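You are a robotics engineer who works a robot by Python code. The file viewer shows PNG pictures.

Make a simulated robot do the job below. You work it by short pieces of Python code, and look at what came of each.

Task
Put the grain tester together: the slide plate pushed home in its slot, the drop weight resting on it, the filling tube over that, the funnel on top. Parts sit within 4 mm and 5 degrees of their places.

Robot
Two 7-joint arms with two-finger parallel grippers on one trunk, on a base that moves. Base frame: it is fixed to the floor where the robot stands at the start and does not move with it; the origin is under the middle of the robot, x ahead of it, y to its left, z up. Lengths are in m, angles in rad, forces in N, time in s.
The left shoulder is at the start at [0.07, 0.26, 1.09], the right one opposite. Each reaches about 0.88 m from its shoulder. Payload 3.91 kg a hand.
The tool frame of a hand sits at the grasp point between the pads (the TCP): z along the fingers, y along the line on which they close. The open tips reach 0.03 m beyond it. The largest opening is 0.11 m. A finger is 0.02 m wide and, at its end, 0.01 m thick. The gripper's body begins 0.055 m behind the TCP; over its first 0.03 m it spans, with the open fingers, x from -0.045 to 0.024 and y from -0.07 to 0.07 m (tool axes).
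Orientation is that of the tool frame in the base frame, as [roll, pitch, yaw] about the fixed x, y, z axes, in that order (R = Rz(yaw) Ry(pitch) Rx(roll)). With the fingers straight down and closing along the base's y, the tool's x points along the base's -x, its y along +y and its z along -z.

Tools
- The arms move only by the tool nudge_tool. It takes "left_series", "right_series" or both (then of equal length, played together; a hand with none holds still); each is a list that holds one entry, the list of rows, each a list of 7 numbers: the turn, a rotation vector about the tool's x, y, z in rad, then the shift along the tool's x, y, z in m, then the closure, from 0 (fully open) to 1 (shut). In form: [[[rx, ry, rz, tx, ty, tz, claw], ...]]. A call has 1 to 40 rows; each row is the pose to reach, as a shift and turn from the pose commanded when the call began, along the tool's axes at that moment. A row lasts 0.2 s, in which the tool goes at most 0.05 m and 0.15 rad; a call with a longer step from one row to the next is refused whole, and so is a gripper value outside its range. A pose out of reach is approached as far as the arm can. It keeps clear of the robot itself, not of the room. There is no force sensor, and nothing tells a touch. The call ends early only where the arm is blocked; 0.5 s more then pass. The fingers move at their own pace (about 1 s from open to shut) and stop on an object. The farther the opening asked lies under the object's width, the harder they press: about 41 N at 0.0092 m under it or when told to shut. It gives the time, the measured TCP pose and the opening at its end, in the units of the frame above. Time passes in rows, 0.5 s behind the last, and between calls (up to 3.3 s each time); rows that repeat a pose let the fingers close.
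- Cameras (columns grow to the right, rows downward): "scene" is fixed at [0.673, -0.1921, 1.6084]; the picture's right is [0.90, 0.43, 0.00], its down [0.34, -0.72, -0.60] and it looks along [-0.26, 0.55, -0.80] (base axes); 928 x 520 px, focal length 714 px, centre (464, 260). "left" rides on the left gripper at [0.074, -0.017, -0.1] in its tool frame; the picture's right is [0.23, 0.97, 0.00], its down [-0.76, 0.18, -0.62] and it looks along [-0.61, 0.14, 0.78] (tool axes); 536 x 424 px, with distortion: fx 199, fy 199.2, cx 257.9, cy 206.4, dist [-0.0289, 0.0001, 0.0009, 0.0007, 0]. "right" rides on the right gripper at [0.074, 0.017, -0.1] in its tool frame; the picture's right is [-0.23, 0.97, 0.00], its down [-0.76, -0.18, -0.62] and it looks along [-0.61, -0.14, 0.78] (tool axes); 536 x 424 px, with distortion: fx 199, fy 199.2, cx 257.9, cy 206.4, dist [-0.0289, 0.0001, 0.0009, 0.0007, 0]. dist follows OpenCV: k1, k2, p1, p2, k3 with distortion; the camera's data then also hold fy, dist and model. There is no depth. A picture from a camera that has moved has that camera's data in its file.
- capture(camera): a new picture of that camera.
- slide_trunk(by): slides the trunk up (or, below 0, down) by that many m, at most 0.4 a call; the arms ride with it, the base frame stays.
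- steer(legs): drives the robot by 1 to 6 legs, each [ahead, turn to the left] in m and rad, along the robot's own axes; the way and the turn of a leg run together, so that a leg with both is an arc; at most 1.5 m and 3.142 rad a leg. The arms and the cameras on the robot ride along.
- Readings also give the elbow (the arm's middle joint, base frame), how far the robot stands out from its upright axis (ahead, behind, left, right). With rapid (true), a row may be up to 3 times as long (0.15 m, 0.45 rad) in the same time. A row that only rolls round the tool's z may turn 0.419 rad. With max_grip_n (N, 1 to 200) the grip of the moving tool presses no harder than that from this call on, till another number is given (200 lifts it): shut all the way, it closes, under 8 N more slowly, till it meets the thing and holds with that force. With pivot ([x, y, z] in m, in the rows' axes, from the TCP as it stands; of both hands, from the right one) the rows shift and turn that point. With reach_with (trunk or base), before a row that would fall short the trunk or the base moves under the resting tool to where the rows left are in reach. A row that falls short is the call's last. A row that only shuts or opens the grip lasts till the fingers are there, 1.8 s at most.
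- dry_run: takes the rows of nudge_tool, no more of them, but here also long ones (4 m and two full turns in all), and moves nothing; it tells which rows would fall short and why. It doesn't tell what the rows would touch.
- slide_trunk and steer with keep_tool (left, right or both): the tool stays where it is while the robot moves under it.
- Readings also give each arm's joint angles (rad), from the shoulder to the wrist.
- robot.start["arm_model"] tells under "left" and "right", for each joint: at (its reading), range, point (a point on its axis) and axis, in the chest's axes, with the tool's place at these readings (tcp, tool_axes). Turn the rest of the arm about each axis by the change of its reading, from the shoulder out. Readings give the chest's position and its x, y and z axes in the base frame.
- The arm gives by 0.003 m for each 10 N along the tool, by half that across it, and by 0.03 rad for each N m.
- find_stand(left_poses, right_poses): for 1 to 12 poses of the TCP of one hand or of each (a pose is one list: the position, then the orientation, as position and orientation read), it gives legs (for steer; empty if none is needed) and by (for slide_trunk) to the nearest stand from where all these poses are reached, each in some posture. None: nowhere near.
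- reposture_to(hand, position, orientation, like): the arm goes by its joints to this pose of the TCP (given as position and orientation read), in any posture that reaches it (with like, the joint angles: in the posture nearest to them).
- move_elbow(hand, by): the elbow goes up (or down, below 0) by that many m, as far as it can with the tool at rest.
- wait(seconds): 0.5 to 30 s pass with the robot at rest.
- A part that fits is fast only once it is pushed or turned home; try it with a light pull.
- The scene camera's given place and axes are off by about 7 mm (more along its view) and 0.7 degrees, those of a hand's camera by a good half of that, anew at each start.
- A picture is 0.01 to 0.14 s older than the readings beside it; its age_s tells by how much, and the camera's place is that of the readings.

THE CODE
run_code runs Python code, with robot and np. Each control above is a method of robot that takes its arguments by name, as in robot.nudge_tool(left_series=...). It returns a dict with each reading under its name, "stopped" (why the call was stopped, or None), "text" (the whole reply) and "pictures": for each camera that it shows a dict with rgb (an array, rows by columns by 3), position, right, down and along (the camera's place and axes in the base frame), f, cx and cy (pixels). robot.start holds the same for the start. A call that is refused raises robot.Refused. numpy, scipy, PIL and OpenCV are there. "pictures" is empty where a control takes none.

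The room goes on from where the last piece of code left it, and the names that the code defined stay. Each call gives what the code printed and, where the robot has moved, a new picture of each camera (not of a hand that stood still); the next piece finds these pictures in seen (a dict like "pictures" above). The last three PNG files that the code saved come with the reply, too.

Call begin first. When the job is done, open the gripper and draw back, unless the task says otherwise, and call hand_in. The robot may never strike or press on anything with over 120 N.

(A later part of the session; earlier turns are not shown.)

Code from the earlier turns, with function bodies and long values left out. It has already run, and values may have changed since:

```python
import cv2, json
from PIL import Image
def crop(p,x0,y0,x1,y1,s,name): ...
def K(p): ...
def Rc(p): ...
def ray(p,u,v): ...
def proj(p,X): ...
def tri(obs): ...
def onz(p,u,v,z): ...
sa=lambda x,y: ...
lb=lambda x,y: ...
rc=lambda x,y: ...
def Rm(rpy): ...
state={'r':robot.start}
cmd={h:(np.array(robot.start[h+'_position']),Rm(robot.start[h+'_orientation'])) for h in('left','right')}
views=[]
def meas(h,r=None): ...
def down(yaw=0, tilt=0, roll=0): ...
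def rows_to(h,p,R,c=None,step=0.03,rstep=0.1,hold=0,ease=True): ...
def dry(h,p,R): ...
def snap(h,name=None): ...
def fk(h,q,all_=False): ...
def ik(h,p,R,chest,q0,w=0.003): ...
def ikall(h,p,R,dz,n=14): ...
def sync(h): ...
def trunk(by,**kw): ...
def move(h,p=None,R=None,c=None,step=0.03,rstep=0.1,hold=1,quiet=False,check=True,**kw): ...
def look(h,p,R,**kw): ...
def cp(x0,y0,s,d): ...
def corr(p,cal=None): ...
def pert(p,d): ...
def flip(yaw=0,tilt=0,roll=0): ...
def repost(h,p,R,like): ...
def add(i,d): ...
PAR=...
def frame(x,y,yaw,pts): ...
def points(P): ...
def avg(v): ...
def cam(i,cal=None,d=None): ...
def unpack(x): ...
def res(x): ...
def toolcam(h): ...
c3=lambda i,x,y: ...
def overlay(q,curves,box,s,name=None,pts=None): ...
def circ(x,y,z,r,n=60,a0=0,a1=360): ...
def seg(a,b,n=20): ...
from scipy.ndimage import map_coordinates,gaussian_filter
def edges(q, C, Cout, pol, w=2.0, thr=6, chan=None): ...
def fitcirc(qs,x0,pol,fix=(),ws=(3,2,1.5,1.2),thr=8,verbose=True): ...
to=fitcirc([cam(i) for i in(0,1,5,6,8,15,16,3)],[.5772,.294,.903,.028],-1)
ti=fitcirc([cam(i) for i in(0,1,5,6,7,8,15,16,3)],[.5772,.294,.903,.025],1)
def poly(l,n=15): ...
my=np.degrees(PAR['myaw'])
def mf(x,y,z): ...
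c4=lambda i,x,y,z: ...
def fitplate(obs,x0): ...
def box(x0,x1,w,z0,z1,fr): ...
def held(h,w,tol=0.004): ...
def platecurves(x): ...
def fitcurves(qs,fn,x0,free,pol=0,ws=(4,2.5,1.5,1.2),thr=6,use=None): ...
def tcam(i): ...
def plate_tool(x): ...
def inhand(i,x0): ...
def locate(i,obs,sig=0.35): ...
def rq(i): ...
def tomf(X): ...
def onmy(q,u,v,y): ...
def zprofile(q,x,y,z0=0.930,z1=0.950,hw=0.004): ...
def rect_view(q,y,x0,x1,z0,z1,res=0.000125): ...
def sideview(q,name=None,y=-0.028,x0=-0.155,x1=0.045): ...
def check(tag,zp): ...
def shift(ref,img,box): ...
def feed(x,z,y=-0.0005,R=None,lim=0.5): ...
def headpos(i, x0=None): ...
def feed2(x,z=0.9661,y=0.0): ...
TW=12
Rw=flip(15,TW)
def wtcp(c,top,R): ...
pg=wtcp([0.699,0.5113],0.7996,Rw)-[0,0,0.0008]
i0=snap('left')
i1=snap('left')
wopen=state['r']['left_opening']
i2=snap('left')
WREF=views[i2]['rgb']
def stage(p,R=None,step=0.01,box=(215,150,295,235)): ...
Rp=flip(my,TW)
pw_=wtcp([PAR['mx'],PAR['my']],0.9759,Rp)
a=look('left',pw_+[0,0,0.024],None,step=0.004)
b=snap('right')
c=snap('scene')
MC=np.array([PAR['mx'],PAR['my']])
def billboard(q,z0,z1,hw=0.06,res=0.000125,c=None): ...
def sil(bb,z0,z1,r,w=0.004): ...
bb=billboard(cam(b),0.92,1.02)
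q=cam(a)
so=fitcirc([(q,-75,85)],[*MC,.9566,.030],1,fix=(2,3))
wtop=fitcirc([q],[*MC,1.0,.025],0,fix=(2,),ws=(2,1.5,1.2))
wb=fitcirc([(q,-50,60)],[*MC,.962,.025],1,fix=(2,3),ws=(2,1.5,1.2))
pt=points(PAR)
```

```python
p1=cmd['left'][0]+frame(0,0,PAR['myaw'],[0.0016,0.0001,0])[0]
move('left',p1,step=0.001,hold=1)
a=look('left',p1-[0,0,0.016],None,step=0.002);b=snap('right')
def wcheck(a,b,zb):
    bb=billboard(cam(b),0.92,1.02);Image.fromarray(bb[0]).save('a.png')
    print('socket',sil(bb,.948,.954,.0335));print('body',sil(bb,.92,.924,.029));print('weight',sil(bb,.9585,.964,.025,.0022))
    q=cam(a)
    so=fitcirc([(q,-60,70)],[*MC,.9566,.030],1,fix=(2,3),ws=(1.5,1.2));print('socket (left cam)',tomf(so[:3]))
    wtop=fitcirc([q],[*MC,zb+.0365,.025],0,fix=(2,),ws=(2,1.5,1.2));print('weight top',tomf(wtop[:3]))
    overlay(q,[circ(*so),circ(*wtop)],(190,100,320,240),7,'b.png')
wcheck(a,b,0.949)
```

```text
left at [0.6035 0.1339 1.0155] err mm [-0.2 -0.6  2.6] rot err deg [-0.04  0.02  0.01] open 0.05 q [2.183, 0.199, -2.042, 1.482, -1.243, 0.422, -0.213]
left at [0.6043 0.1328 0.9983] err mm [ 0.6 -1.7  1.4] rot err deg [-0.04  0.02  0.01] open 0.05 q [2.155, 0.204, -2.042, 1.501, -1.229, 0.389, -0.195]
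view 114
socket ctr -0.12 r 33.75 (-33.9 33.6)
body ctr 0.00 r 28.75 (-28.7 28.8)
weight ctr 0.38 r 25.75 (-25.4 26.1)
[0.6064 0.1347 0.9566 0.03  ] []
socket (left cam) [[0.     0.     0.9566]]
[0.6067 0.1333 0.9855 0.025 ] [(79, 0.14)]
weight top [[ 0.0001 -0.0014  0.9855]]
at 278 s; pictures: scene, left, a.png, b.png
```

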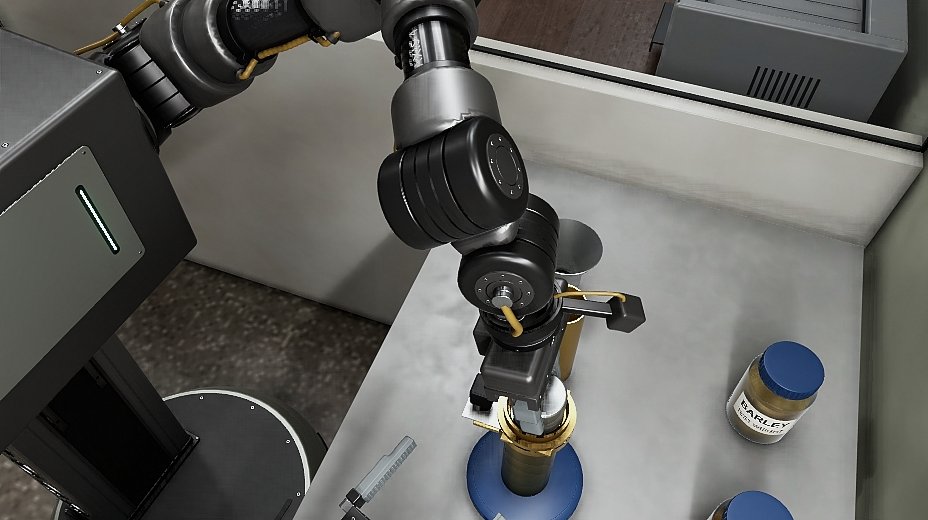

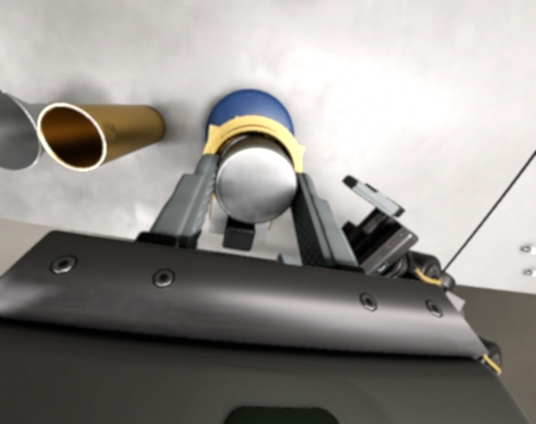

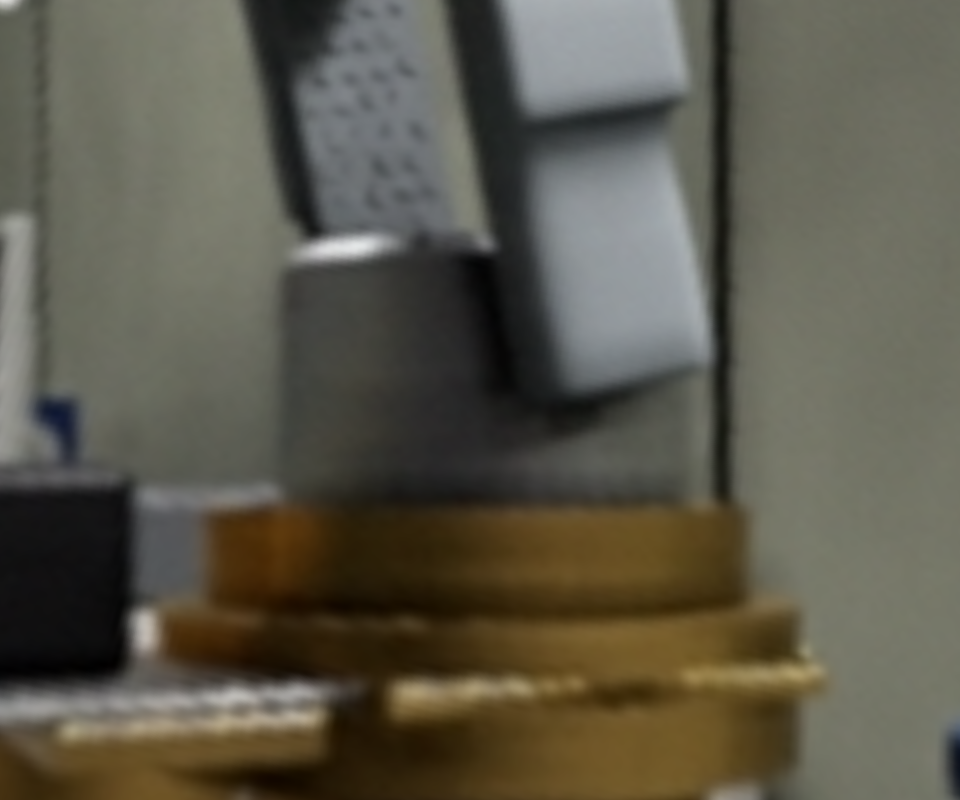

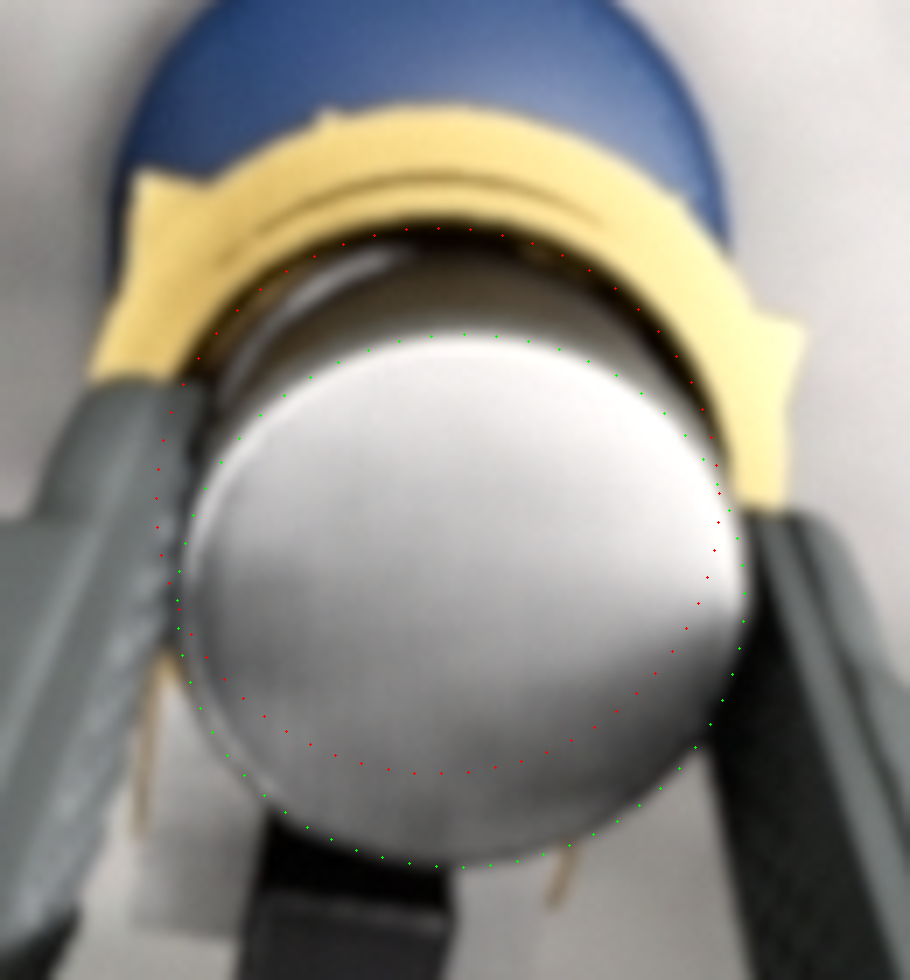

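```python
def lcheck(a,zb):
    q=cam(a)
    so=fitcirc([(q,-60,70)],[*MC,.9566,.0303],1,fix=(2,3),ws=(3,2,1.2))
    fl=fitcirc([(q,-18,28)],[*MC,.9445,.0395],0,fix=(1,2,3),ws=(3,2,1.2),verbose=False)
    wtop=fitcirc([q],[*MC,zb+.0378,.025],0,fix=(2,),ws=(2,1.5,1.2));print('socket',tomf(so[:3]),'weight top',tomf(wtop[:3]),'diff mm',(tomf(wtop[:3])-tomf(so[:3]))[0,:2]*1000)
lcheck(a,0.9477)
pt=points(PAR);q=cam(a)
for n,(x,y) in dict(N=(136,168),M=(808,326)).items(): print(n,tomf(onz(q,190+x/7-.5,100+y/7-.5,pt[n][2]))-tomf(pt[n]))
for n,(x,y) in dict(H=(133,836),G=(562,912)).items(): print(n,tomf(onz(q,190+x/7-.5,100+y/7-.5,pt[n][2]))-tomf(pt[n]))
```

```text
[0.6074 0.1348 0.9566 0.0303] [(88, 0.19)]
[0.6067 0.1333 0.9855 0.025 ] [(79, 0.14)]
socket [[0.001  0.     0.9566]] weight top [[ 0.0001 -0.0014  0.9855]] diff mm [-0.82   -1.4088]
N [[0.0011 0.0005 0.    ]]
M [[ 0.0004 -0.0002  0.    ]]
H [[0.0005 0.0002 0.    ]]
G [[-0.0006 -0.0003  0.    ]]
at 278 s; pictures: none, as the robot has not moved
```

```python
p1=cmd['left'][0]+frame(0,0,PAR['myaw'],[0.0002,0.0014,-0.001])[0]
a=look('left',p1,None,step=0.0006);b=snap('right')
def rcheck(b):
    bb=billboard(cam(b),0.92,1.02);Image.fromarray(bb[0]).save('a.png')
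    print('socket',sil(bb,.948,.954,.0335),'weight',sil(bb,.9585,.963,.025,.0022))
    im,ss,zs,e=bb;pr=im[:,(ss>-0.018)&(ss<-0.013)].astype(float).mean((1,2));m=(zs>.965)&(zs<1.0)
    print('top highlight z',zs[m][pr[m].argmax()])
lcheck(a,0.9467);rcheck(b)
```

```text
left at [0.6033 0.1342 0.997 ] err mm [-0.4 -1.7  1.1] rot err deg [-0.04  0.02  0.01] open 0.05 q [2.155, 0.209, -2.042, 1.504, -1.227, 0.386, -0.195]
view 116
[0.6062 0.1339 0.9566 0.0303] [(90, 0.2)]
[0.6055 0.1343 0.9845 0.0249] [(77, 0.15)]
socket [[-0.0003 -0.0007  0.9566]] weight top [[-0.001  -0.0003  0.9845]] diff mm [-0.6514  0.3888]
socket ctr -0.06 r 33.69 (-33.7 33.6) weight ctr -0.12 r 25.50 (-25.6 25.4)
top highlight z 0.9886250000000174
at 280 s; pictures: scene, a.png
```

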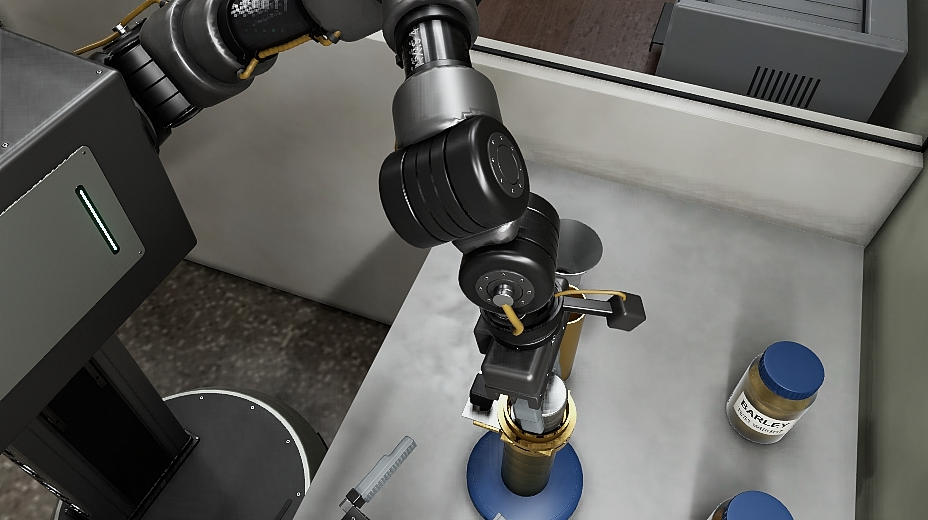

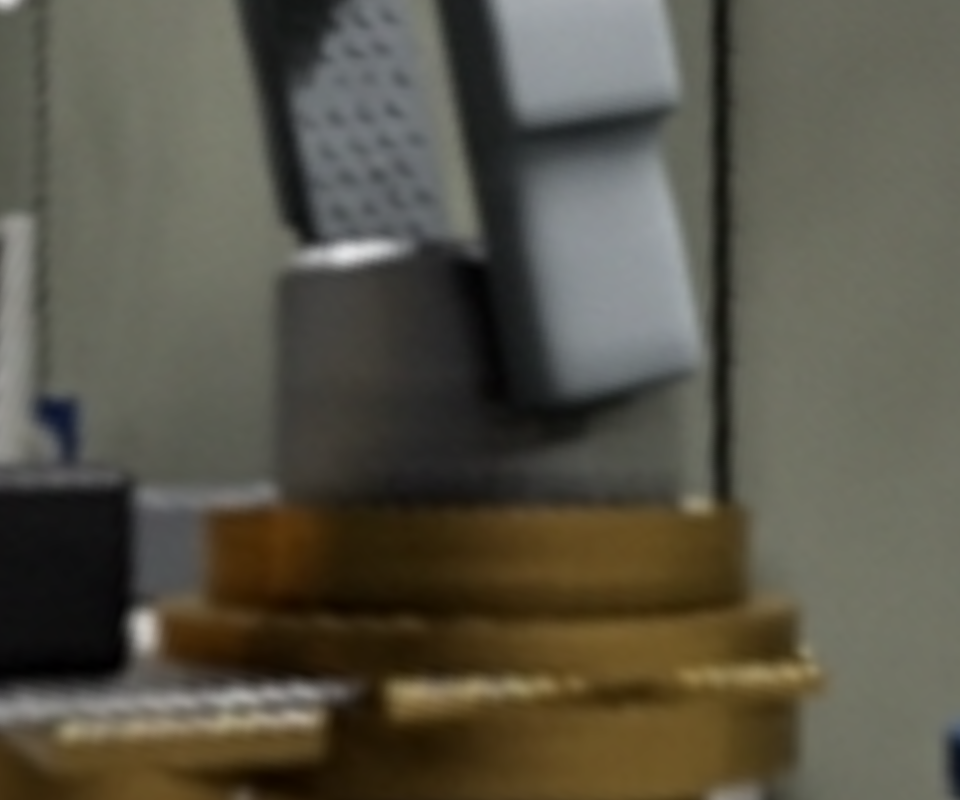

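```python
zb=0.947
for dz in(0.003,0.003,0.003):
    move('left',cmd['left'][0]-[0,0,dz],step=0.001,hold=2);zb-=dz
    a,b=snap('left'),snap('right');rcheck(b)
    if meas('left')[0][2]-cmd['left'][0][2]>0.0032: print('held up');break
crop(views[a],170,90,350,270,5,'b.png')
```

```text
left at [0.6034 0.135  0.9933] err mm [-0.3 -0.9  0.4] rot err deg [-0.04  0.02  0.01] open 0.05 q [2.149, 0.209, -2.042, 1.508, -1.223, 0.379, -0.192]
socket ctr -0.19 r 33.81 (-34.0 33.6) weight ctr 0.06 r 25.56 (-25.5 25.6)
top highlight z 0.9845000000000197
left at [0.6036 0.1349 0.9902] err mm [-0.1 -1.   0.3] rot err deg [-0.1   0.13 -0.  ] open 0.05 q [2.143, 0.209, -2.042, 1.51, -1.222, 0.375, -0.19]
socket ctr 0.00 r 33.75 (-33.7 33.8) weight ctr -0.06 r 25.56 (-25.6 25.5)
top highlight z 0.9813750000000214
left at [0.6032 0.1347 0.9882] err mm [-0.5 -1.2  1.3] rot err deg [-0.05  0.14  0.01] open 0.05 q [2.14, 0.211, -2.042, 1.515, -1.22, 0.368, -0.187]
socket ctr -0.06 r 33.69 (-33.7 33.6) weight ctr -0.44 r 25.19 (-25.6 24.8)
top highlight z 0.978625000000023
at 287 s; pictures: scene, left, a.png, b.png
```

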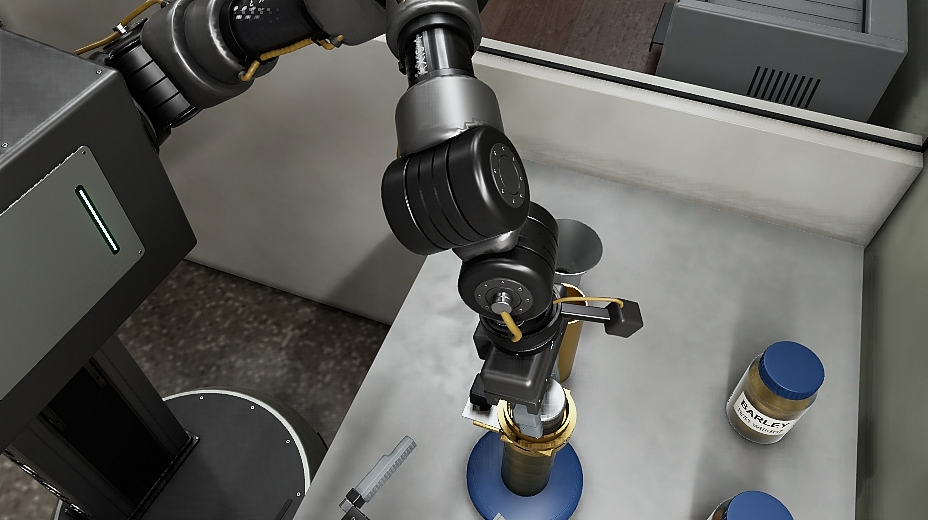

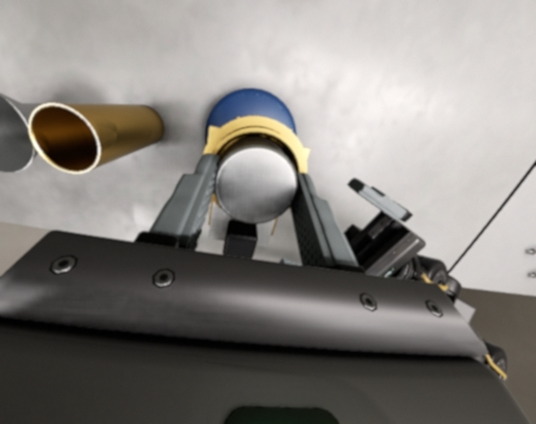

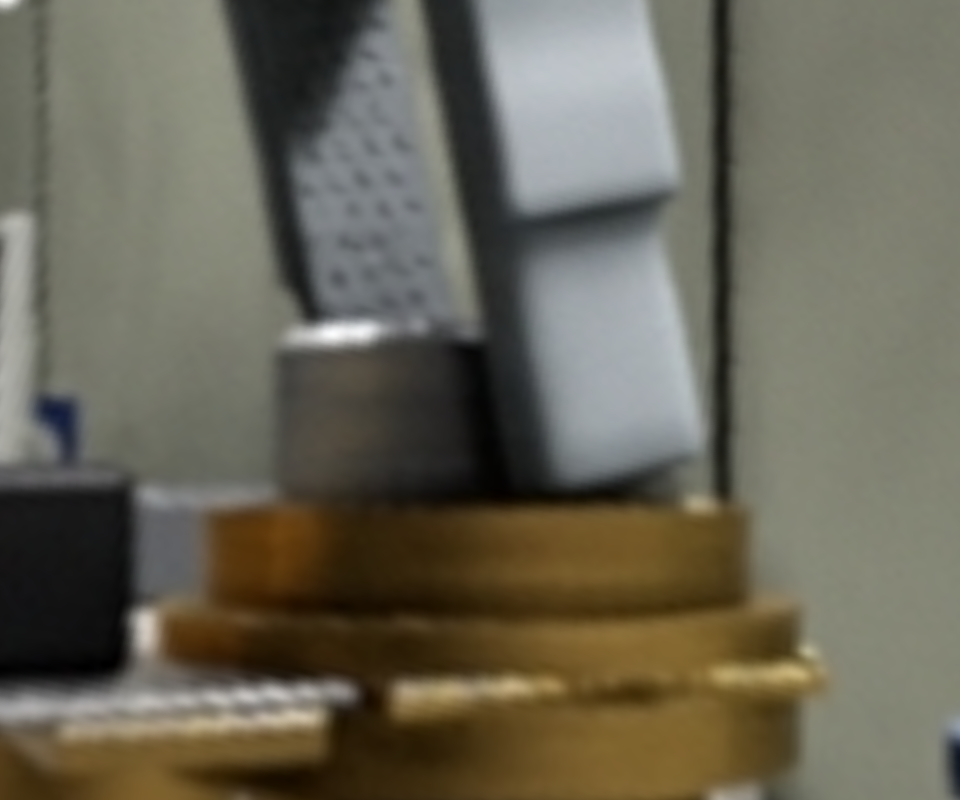

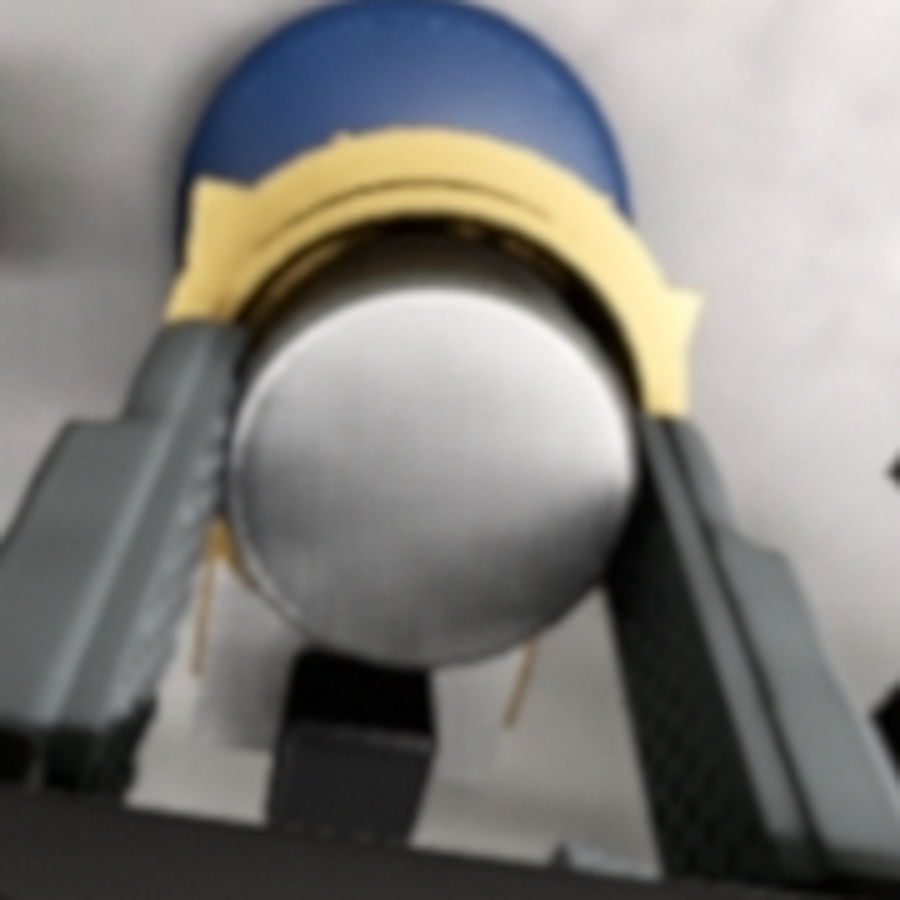

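```python
move('left',cmd['left'][0]-[0,0,0.001],step=0.001,hold=3);rcheck(snap('right'))
move('left',c=0.3,hold=5);rcheck(snap('right'))
move('left',cmd['left'][0]+[0,0,0.06],step=0.006)
a=look('left',[0.60,0.135,1.06],flip(my,0));b=snap('right');rcheck(b)
lcheck(a,0.9375)
crop(views[a],170,50,350,230,5,'b.png')
```

```text
left at [0.6029 0.1349 0.9882] err mm [-0.8 -1.   2.3] rot err deg [-0.02 -0.09  0.01] open 0.05 q [2.14, 0.213, -2.042, 1.518, -1.218, 0.363, -0.185]
socket ctr -0.06 r 33.81 (-33.9 33.8) weight ctr -0.62 r 25.38 (-26.0 24.8)
top highlight z 0.9783750000000231
left at [0.6043 0.1345 0.986 ] err mm [ 0.6 -1.4  0.1] rot err deg [-0.02 -0.09  0.01] open 0.0769 q [2.136, 0.213, -2.042, 1.515, -1.218, 0.363, -0.187]
socket ctr -0.06 r 33.69 (-33.7 33.6) weight ctr 0.63 r 26.50 (-25.9 27.1)
top highlight z 0.9783750000000231
left at [0.6037 0.1346 1.0469] err mm [-0.  -1.3  1. ] rot err deg [-0.02 -0.09  0.01] open 0.0769 q [2.264, 0.173, -2.1, 1.443, -1.218, 0.52, -0.237]
left at [0.5994 0.1349 1.0612] err mm [-0.6 -0.1  1.2] rot err deg [-0.06  0.22 -0.1 ] open 0.0769 q [2.279, 0.047, -2.267, 1.196, -1.264, 0.888, -0.44]
view 126
socket ctr 0.00 r 33.63 (-33.6 33.6) weight ctr -0.19 r 25.69 (-25.9 25.5)
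top highlight z 0.9783750000000231
[0.6074 0.1351 0.9566 0.0303] [(90, 0.19)]
[0.6067 0.1356 0.9753 0.0247] [(79, 0.31)]
socket [[0.001  0.0003 0.9566]] weight top [[0.0004 0.0009 0.9753]] diff mm [-0.6232  0.6014]
at 295 s; pictures: scene, left, a.png, b.png
```

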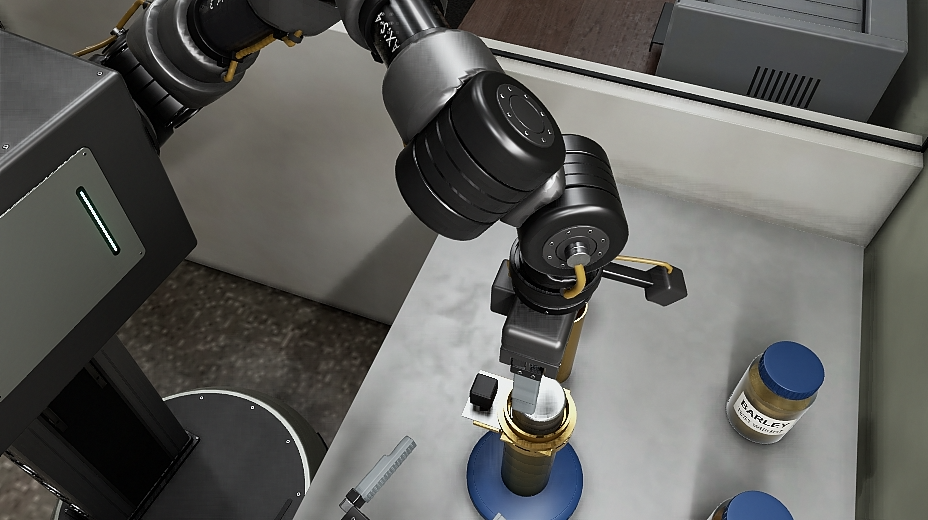

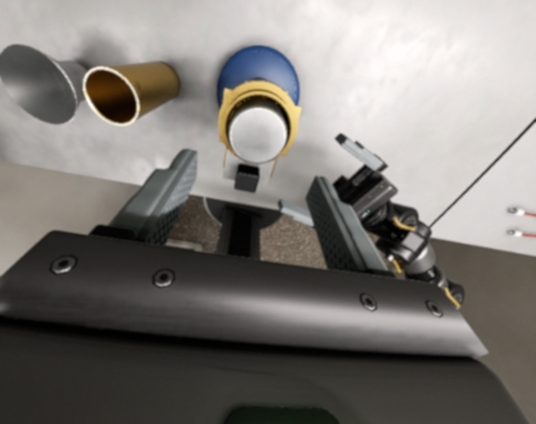

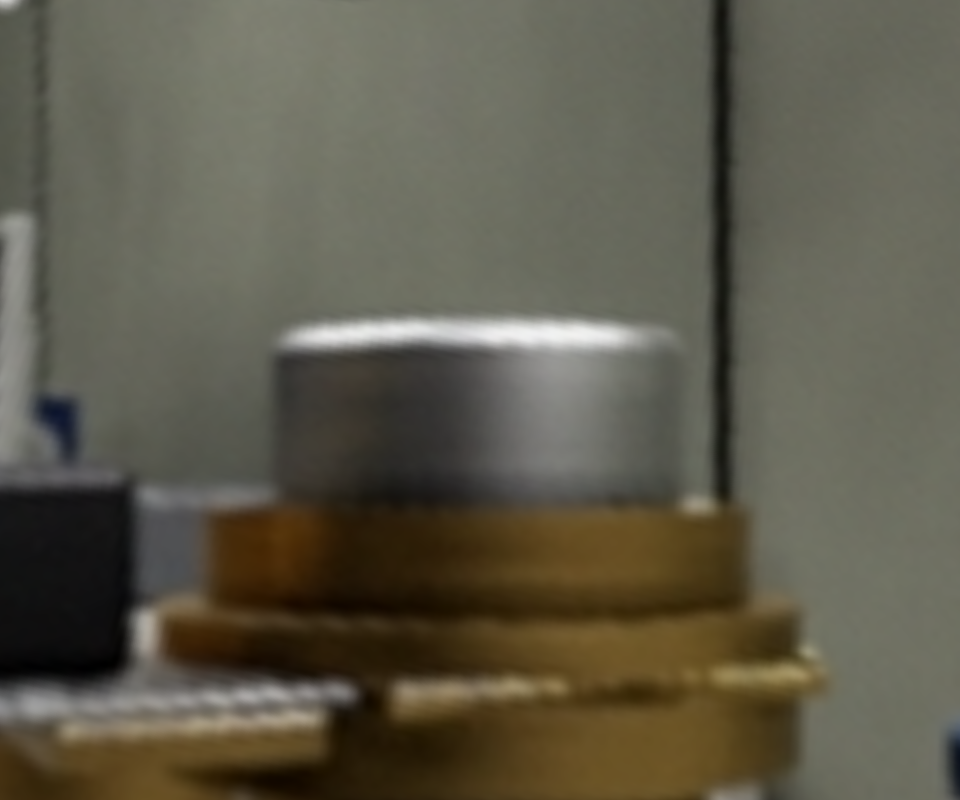

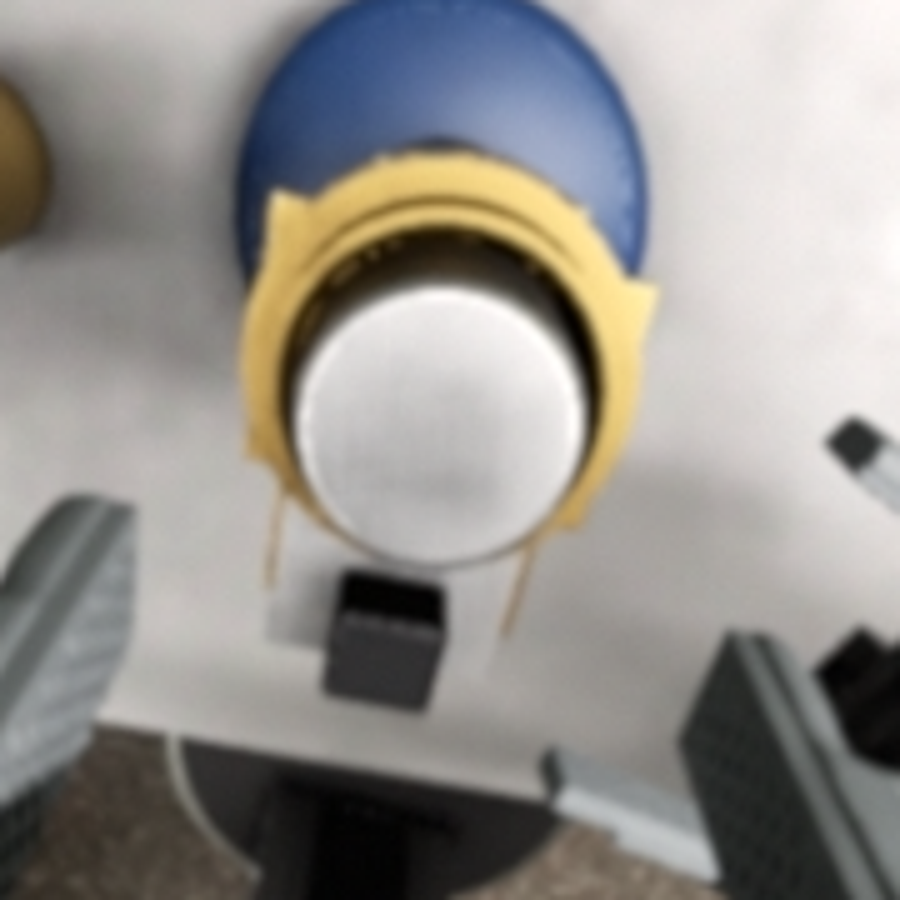

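```python
move('left',[0.5765,0.2935,1.03],flip(my,0),c=0.15)
pl,Rl=cmd['left'];pr,Rr_=cmd['right']
r=robot.slide_trunk(by=0.15);state['r']=r;print(r['text'])
dzt=r['chest position'][2]-1.0888
cmd['left']=(pl+[0,0,0.15],Rl);cmd['right']=(pr+[0,0,0.15],Rr_)
move('right',[0.55,0.02,0.905],flip(75,100),step=0.02)
i=look('left',[0.5765,0.2935,0.96],None,step=0.02)
t1=fitcirc([cam(i)],to,-1,fix=(2,));t2=fitcirc([cam(i)],ti,1,fix=(2,))
overlay(cam(i),[circ(*t1),circ(*t2),circ(t1[0],t1[1],.7615,.0288)],(160,60,360,260),5,'a.png');
```

```text
left at [0.5767 0.2937 1.0289] err mm [ 0.2  0.2 -1.1] rot err deg [-0.05  0.11 -0.04] open 0.094 q [2.328, 0.41, -2.353, 1.482, -1.218, 0.716, -0.545]
time_s: 299.4
left_position: [0.5763, 0.2934, 1.1786]
left_orientation: [3.141, 0.002, 0.103]
left_opening: 0.094
left_joint angles: [2.332, 0.408, -2.361, 1.485, -1.208, 0.719, -0.539]
left_elbow: [0.3436, 0.3906, 1.47]
right_position: [0.5508, 0.0203, 1.0546]
right_orientation: [0.003, -1.396, -1.828]
right_opening: 0.1101
right_joint angles: [0.948, 0.545, -1.37, 1.735, 0.112, 0.26, -2.089]
right_elbow: [0.3492, -0.431, 1.0475]
trunk travel left (down, up): [-0.75, 0.19]
robot x, y, heading: [0.0006, 0.003, 0.003]
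stands out: [0.675, 0.284, 0.473, 0.502]
chest position: [0.0022, -0.0005, 1.2408]
chest axes: [[1.0, 0.0, -0.0005], [0.0, 1.0, 0.0], [0.0005, 0.0, 1.0]]
right at [0.5524 0.019  0.9057] err mm [ 2.4 -1.   0.7] rot err deg [ 0.27 -0.16  0.54] open 0.1101 q [0.761, 0.415, -1.429, 1.34, 0.206, 0.579, -2.232]
left at [0.576  0.2936 0.9603] err mm [-0.5  0.1  0.3] rot err deg [ 0.07  0.24 -0.04] open 0.094 q [1.848, 0.529, -2.176, 1.55, -1.114, 0.25, -0.463]
view 128
[0.5763 0.2941 0.9122 0.0293] [(26, 0.09)]
[0.5756 0.294  0.9121 0.0278] [(72, 0.25)]
at 307 s; pictures: scene, left, a.png
```

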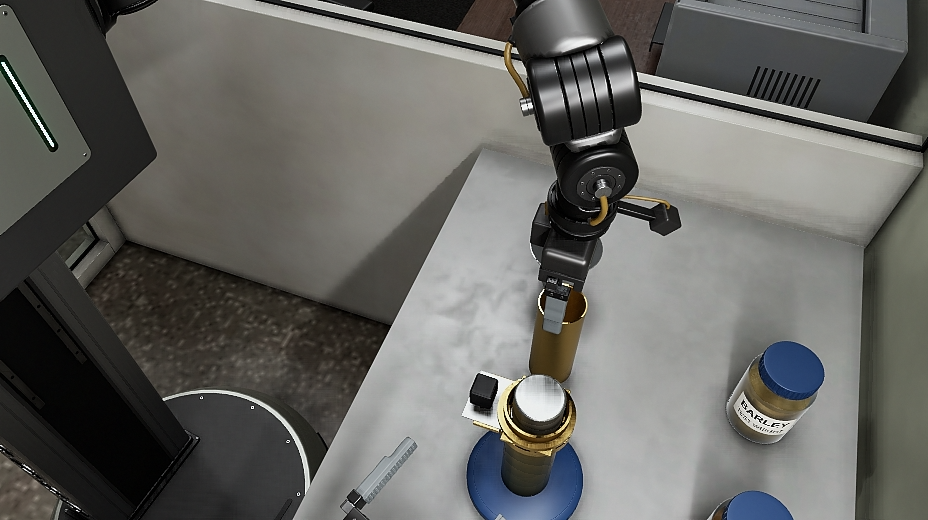

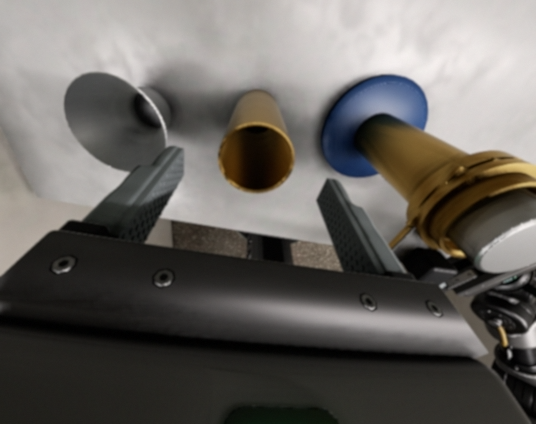

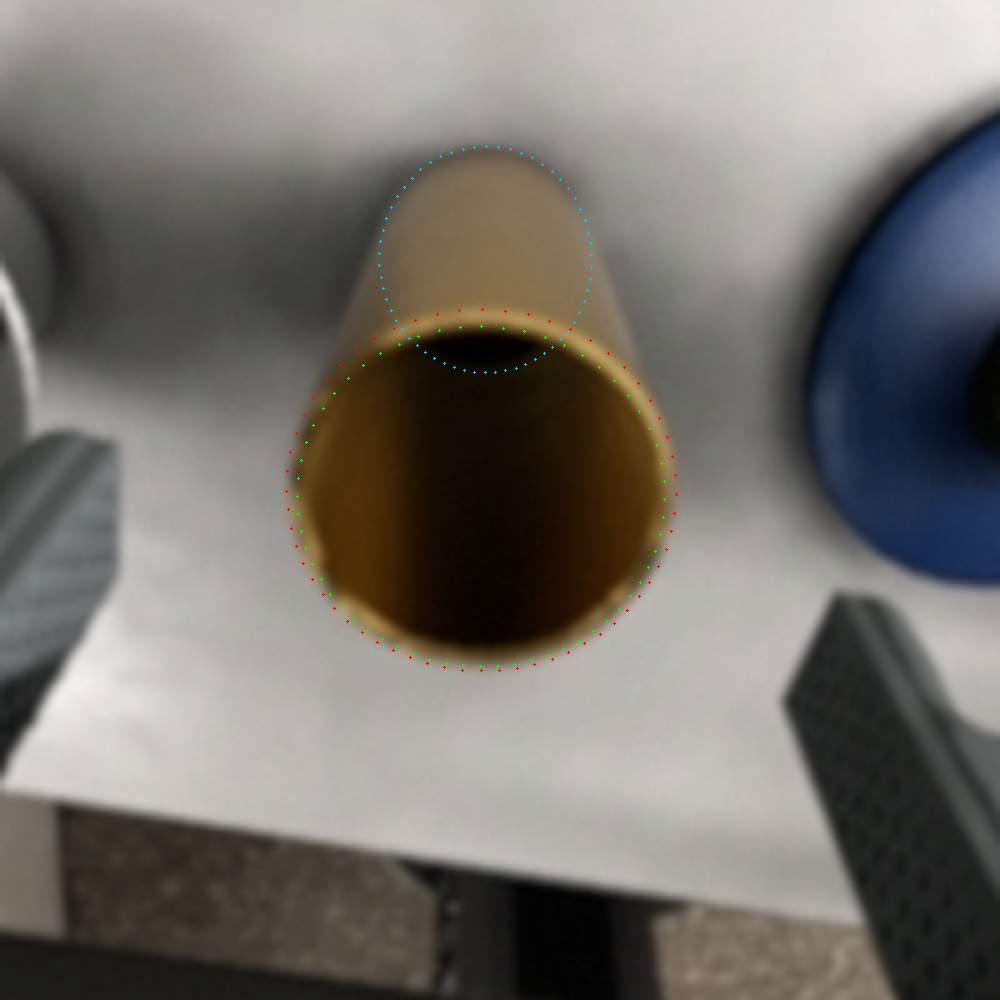

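```python
pg=np.array([0.5762,0.2938,0.897])
move('left',pg,step=0.009,hold=2);i0=snap('left')
move('left',c=1.0,hold=8);i1=snap('left');wopen=state['r']['left_opening'];gz=meas('left')[0][2]
move('left',pg+[0,0,0.012],step=0.002,hold=8);i2=snap('left');held('left',wopen,.002)
Image.fromarray(np.hstack([overlay(views[i],[],(180,80,340,290),3) for i in(i0,i1,i2)])).save('a.png')
```

```text
left at [0.5748 0.2919 0.8967] err mm [-1.4 -1.9 -0.3] rot err deg [ 0.07  0.24 -0.04] open 0.094 q [1.721, 0.511, -2.189, 1.489, -1.038, 0.175, -0.485]
left at [0.5748 0.2921 0.8964] err mm [-1.4 -1.7 -0.6] rot err deg [-0.06  0.22 -0.04] open 0.0575 q [1.721, 0.511, -2.189, 1.485, -1.038, 0.176, -0.487]
left at [0.5767 0.2928 0.9084] err mm [ 0.5 -1.  -0.6] rot err deg [ 0.06  0.35 -0.04] open 0.0575 q [1.744, 0.515, -2.182, 1.497, -1.059, 0.188, -0.483]
at 316 s; pictures: scene, left, a.png
```

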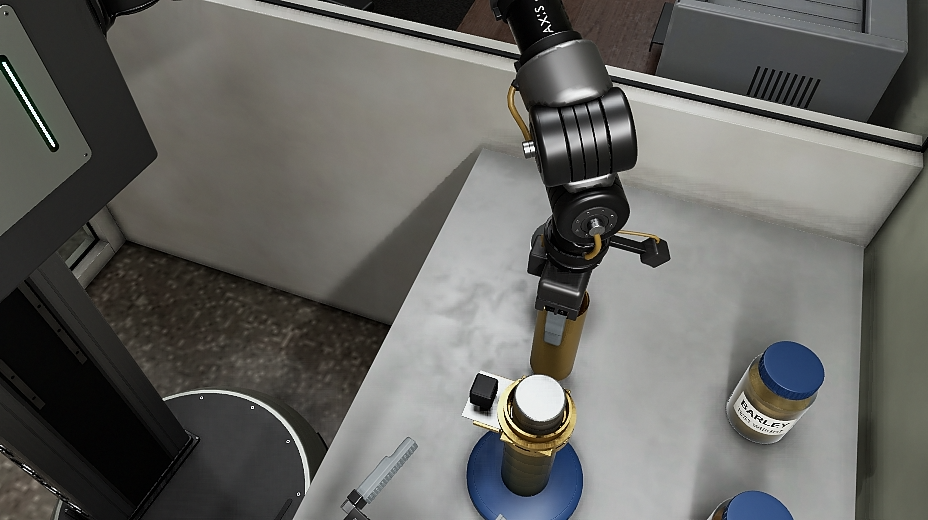

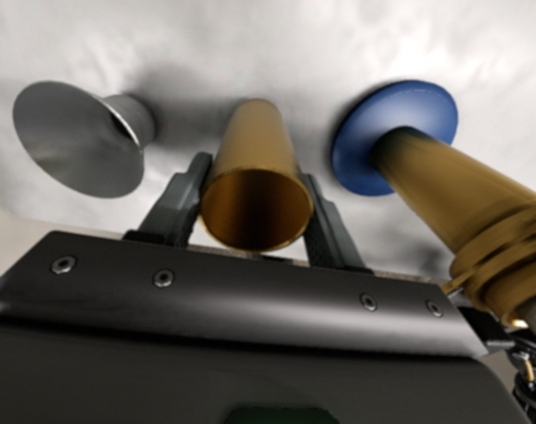

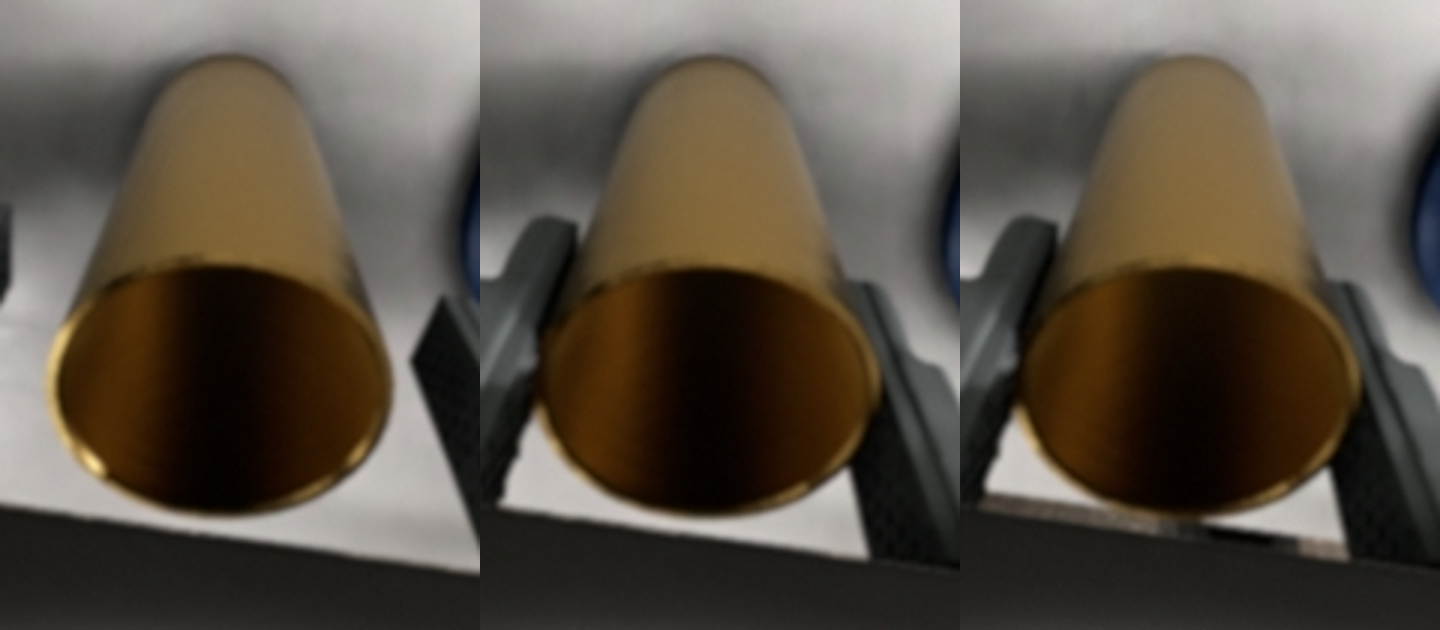

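```python
WREF=views[i2]['rgb'];TB=(200,165,315,255)
for p in([0.5762,0.2938,0.96],[0.5762,0.2938,1.05],[0.5762,0.2938,1.14],[0.595,0.20,1.14],[MC[0]-0.0005,MC[1],1.14]): stage(p,box=TB)
a=look('left',[MC[0]-0.0005,MC[1],1.118],None,step=0.004);b=snap('right');c=snap('scene')
bb=billboard(cam(b),0.93,1.06);Image.fromarray(bb[0]).save('a.png');print(bb[3])
print('socket',sil(bb,.948,.954,.0335),'weight',sil(bb,.96,.972,.025,.0022))
for z in(.987,1.0,1.015,1.03): print('tube',z,sil(bb,z,z+.008,.029))
crop(views[a],190,60,330,200,7,'b.png');crop(views[c],455,300,620,465,6,'c.png')
```

```text
[0.576 0.294 0.96 ] (array([ 0.3 , -0.59], dtype=float32), 0.725)
[0.576 0.294 1.05 ] (array([0.09, 0.67], dtype=float32), 0.612)
[0.576 0.294 1.14 ] (array([-0.36,  0.42], dtype=float32), 0.634)
[0.595 0.2   1.14 ] (array([-0.74,  1.43], dtype=float32), 0.667)
[0.606 0.135 1.14 ] (array([-0.96,  0.62], dtype=float32), 0.678)
left at [0.6052 0.1345 1.1179] err mm [-0.7 -0.2 -0.1] rot err deg [ 0.06  0.35 -0.04] open 0.0575 q [2.073, 0.136, -2.101, 1.286, -1.279, 0.606, -0.363]
view 137
[ 0.9579 -0.2871]
socket ctr 0.56 r 33.69 (-33.1 34.3) weight ctr 0.25 r 25.50 (-25.2 25.8)
tube 0.987 ctr 0.88 r 30.25 (-29.4 31.1)
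tube 1.0 ctr 1.00 r 30.13 (-29.1 31.1)
tube 1.015 ctr 0.88 r 30.25 (-29.4 31.1)
tube 1.03 ctr -2.12 r 27.13 (-29.2 25.0)
at 334 s; pictures: scene, left, a.png, b.png, c.png
```

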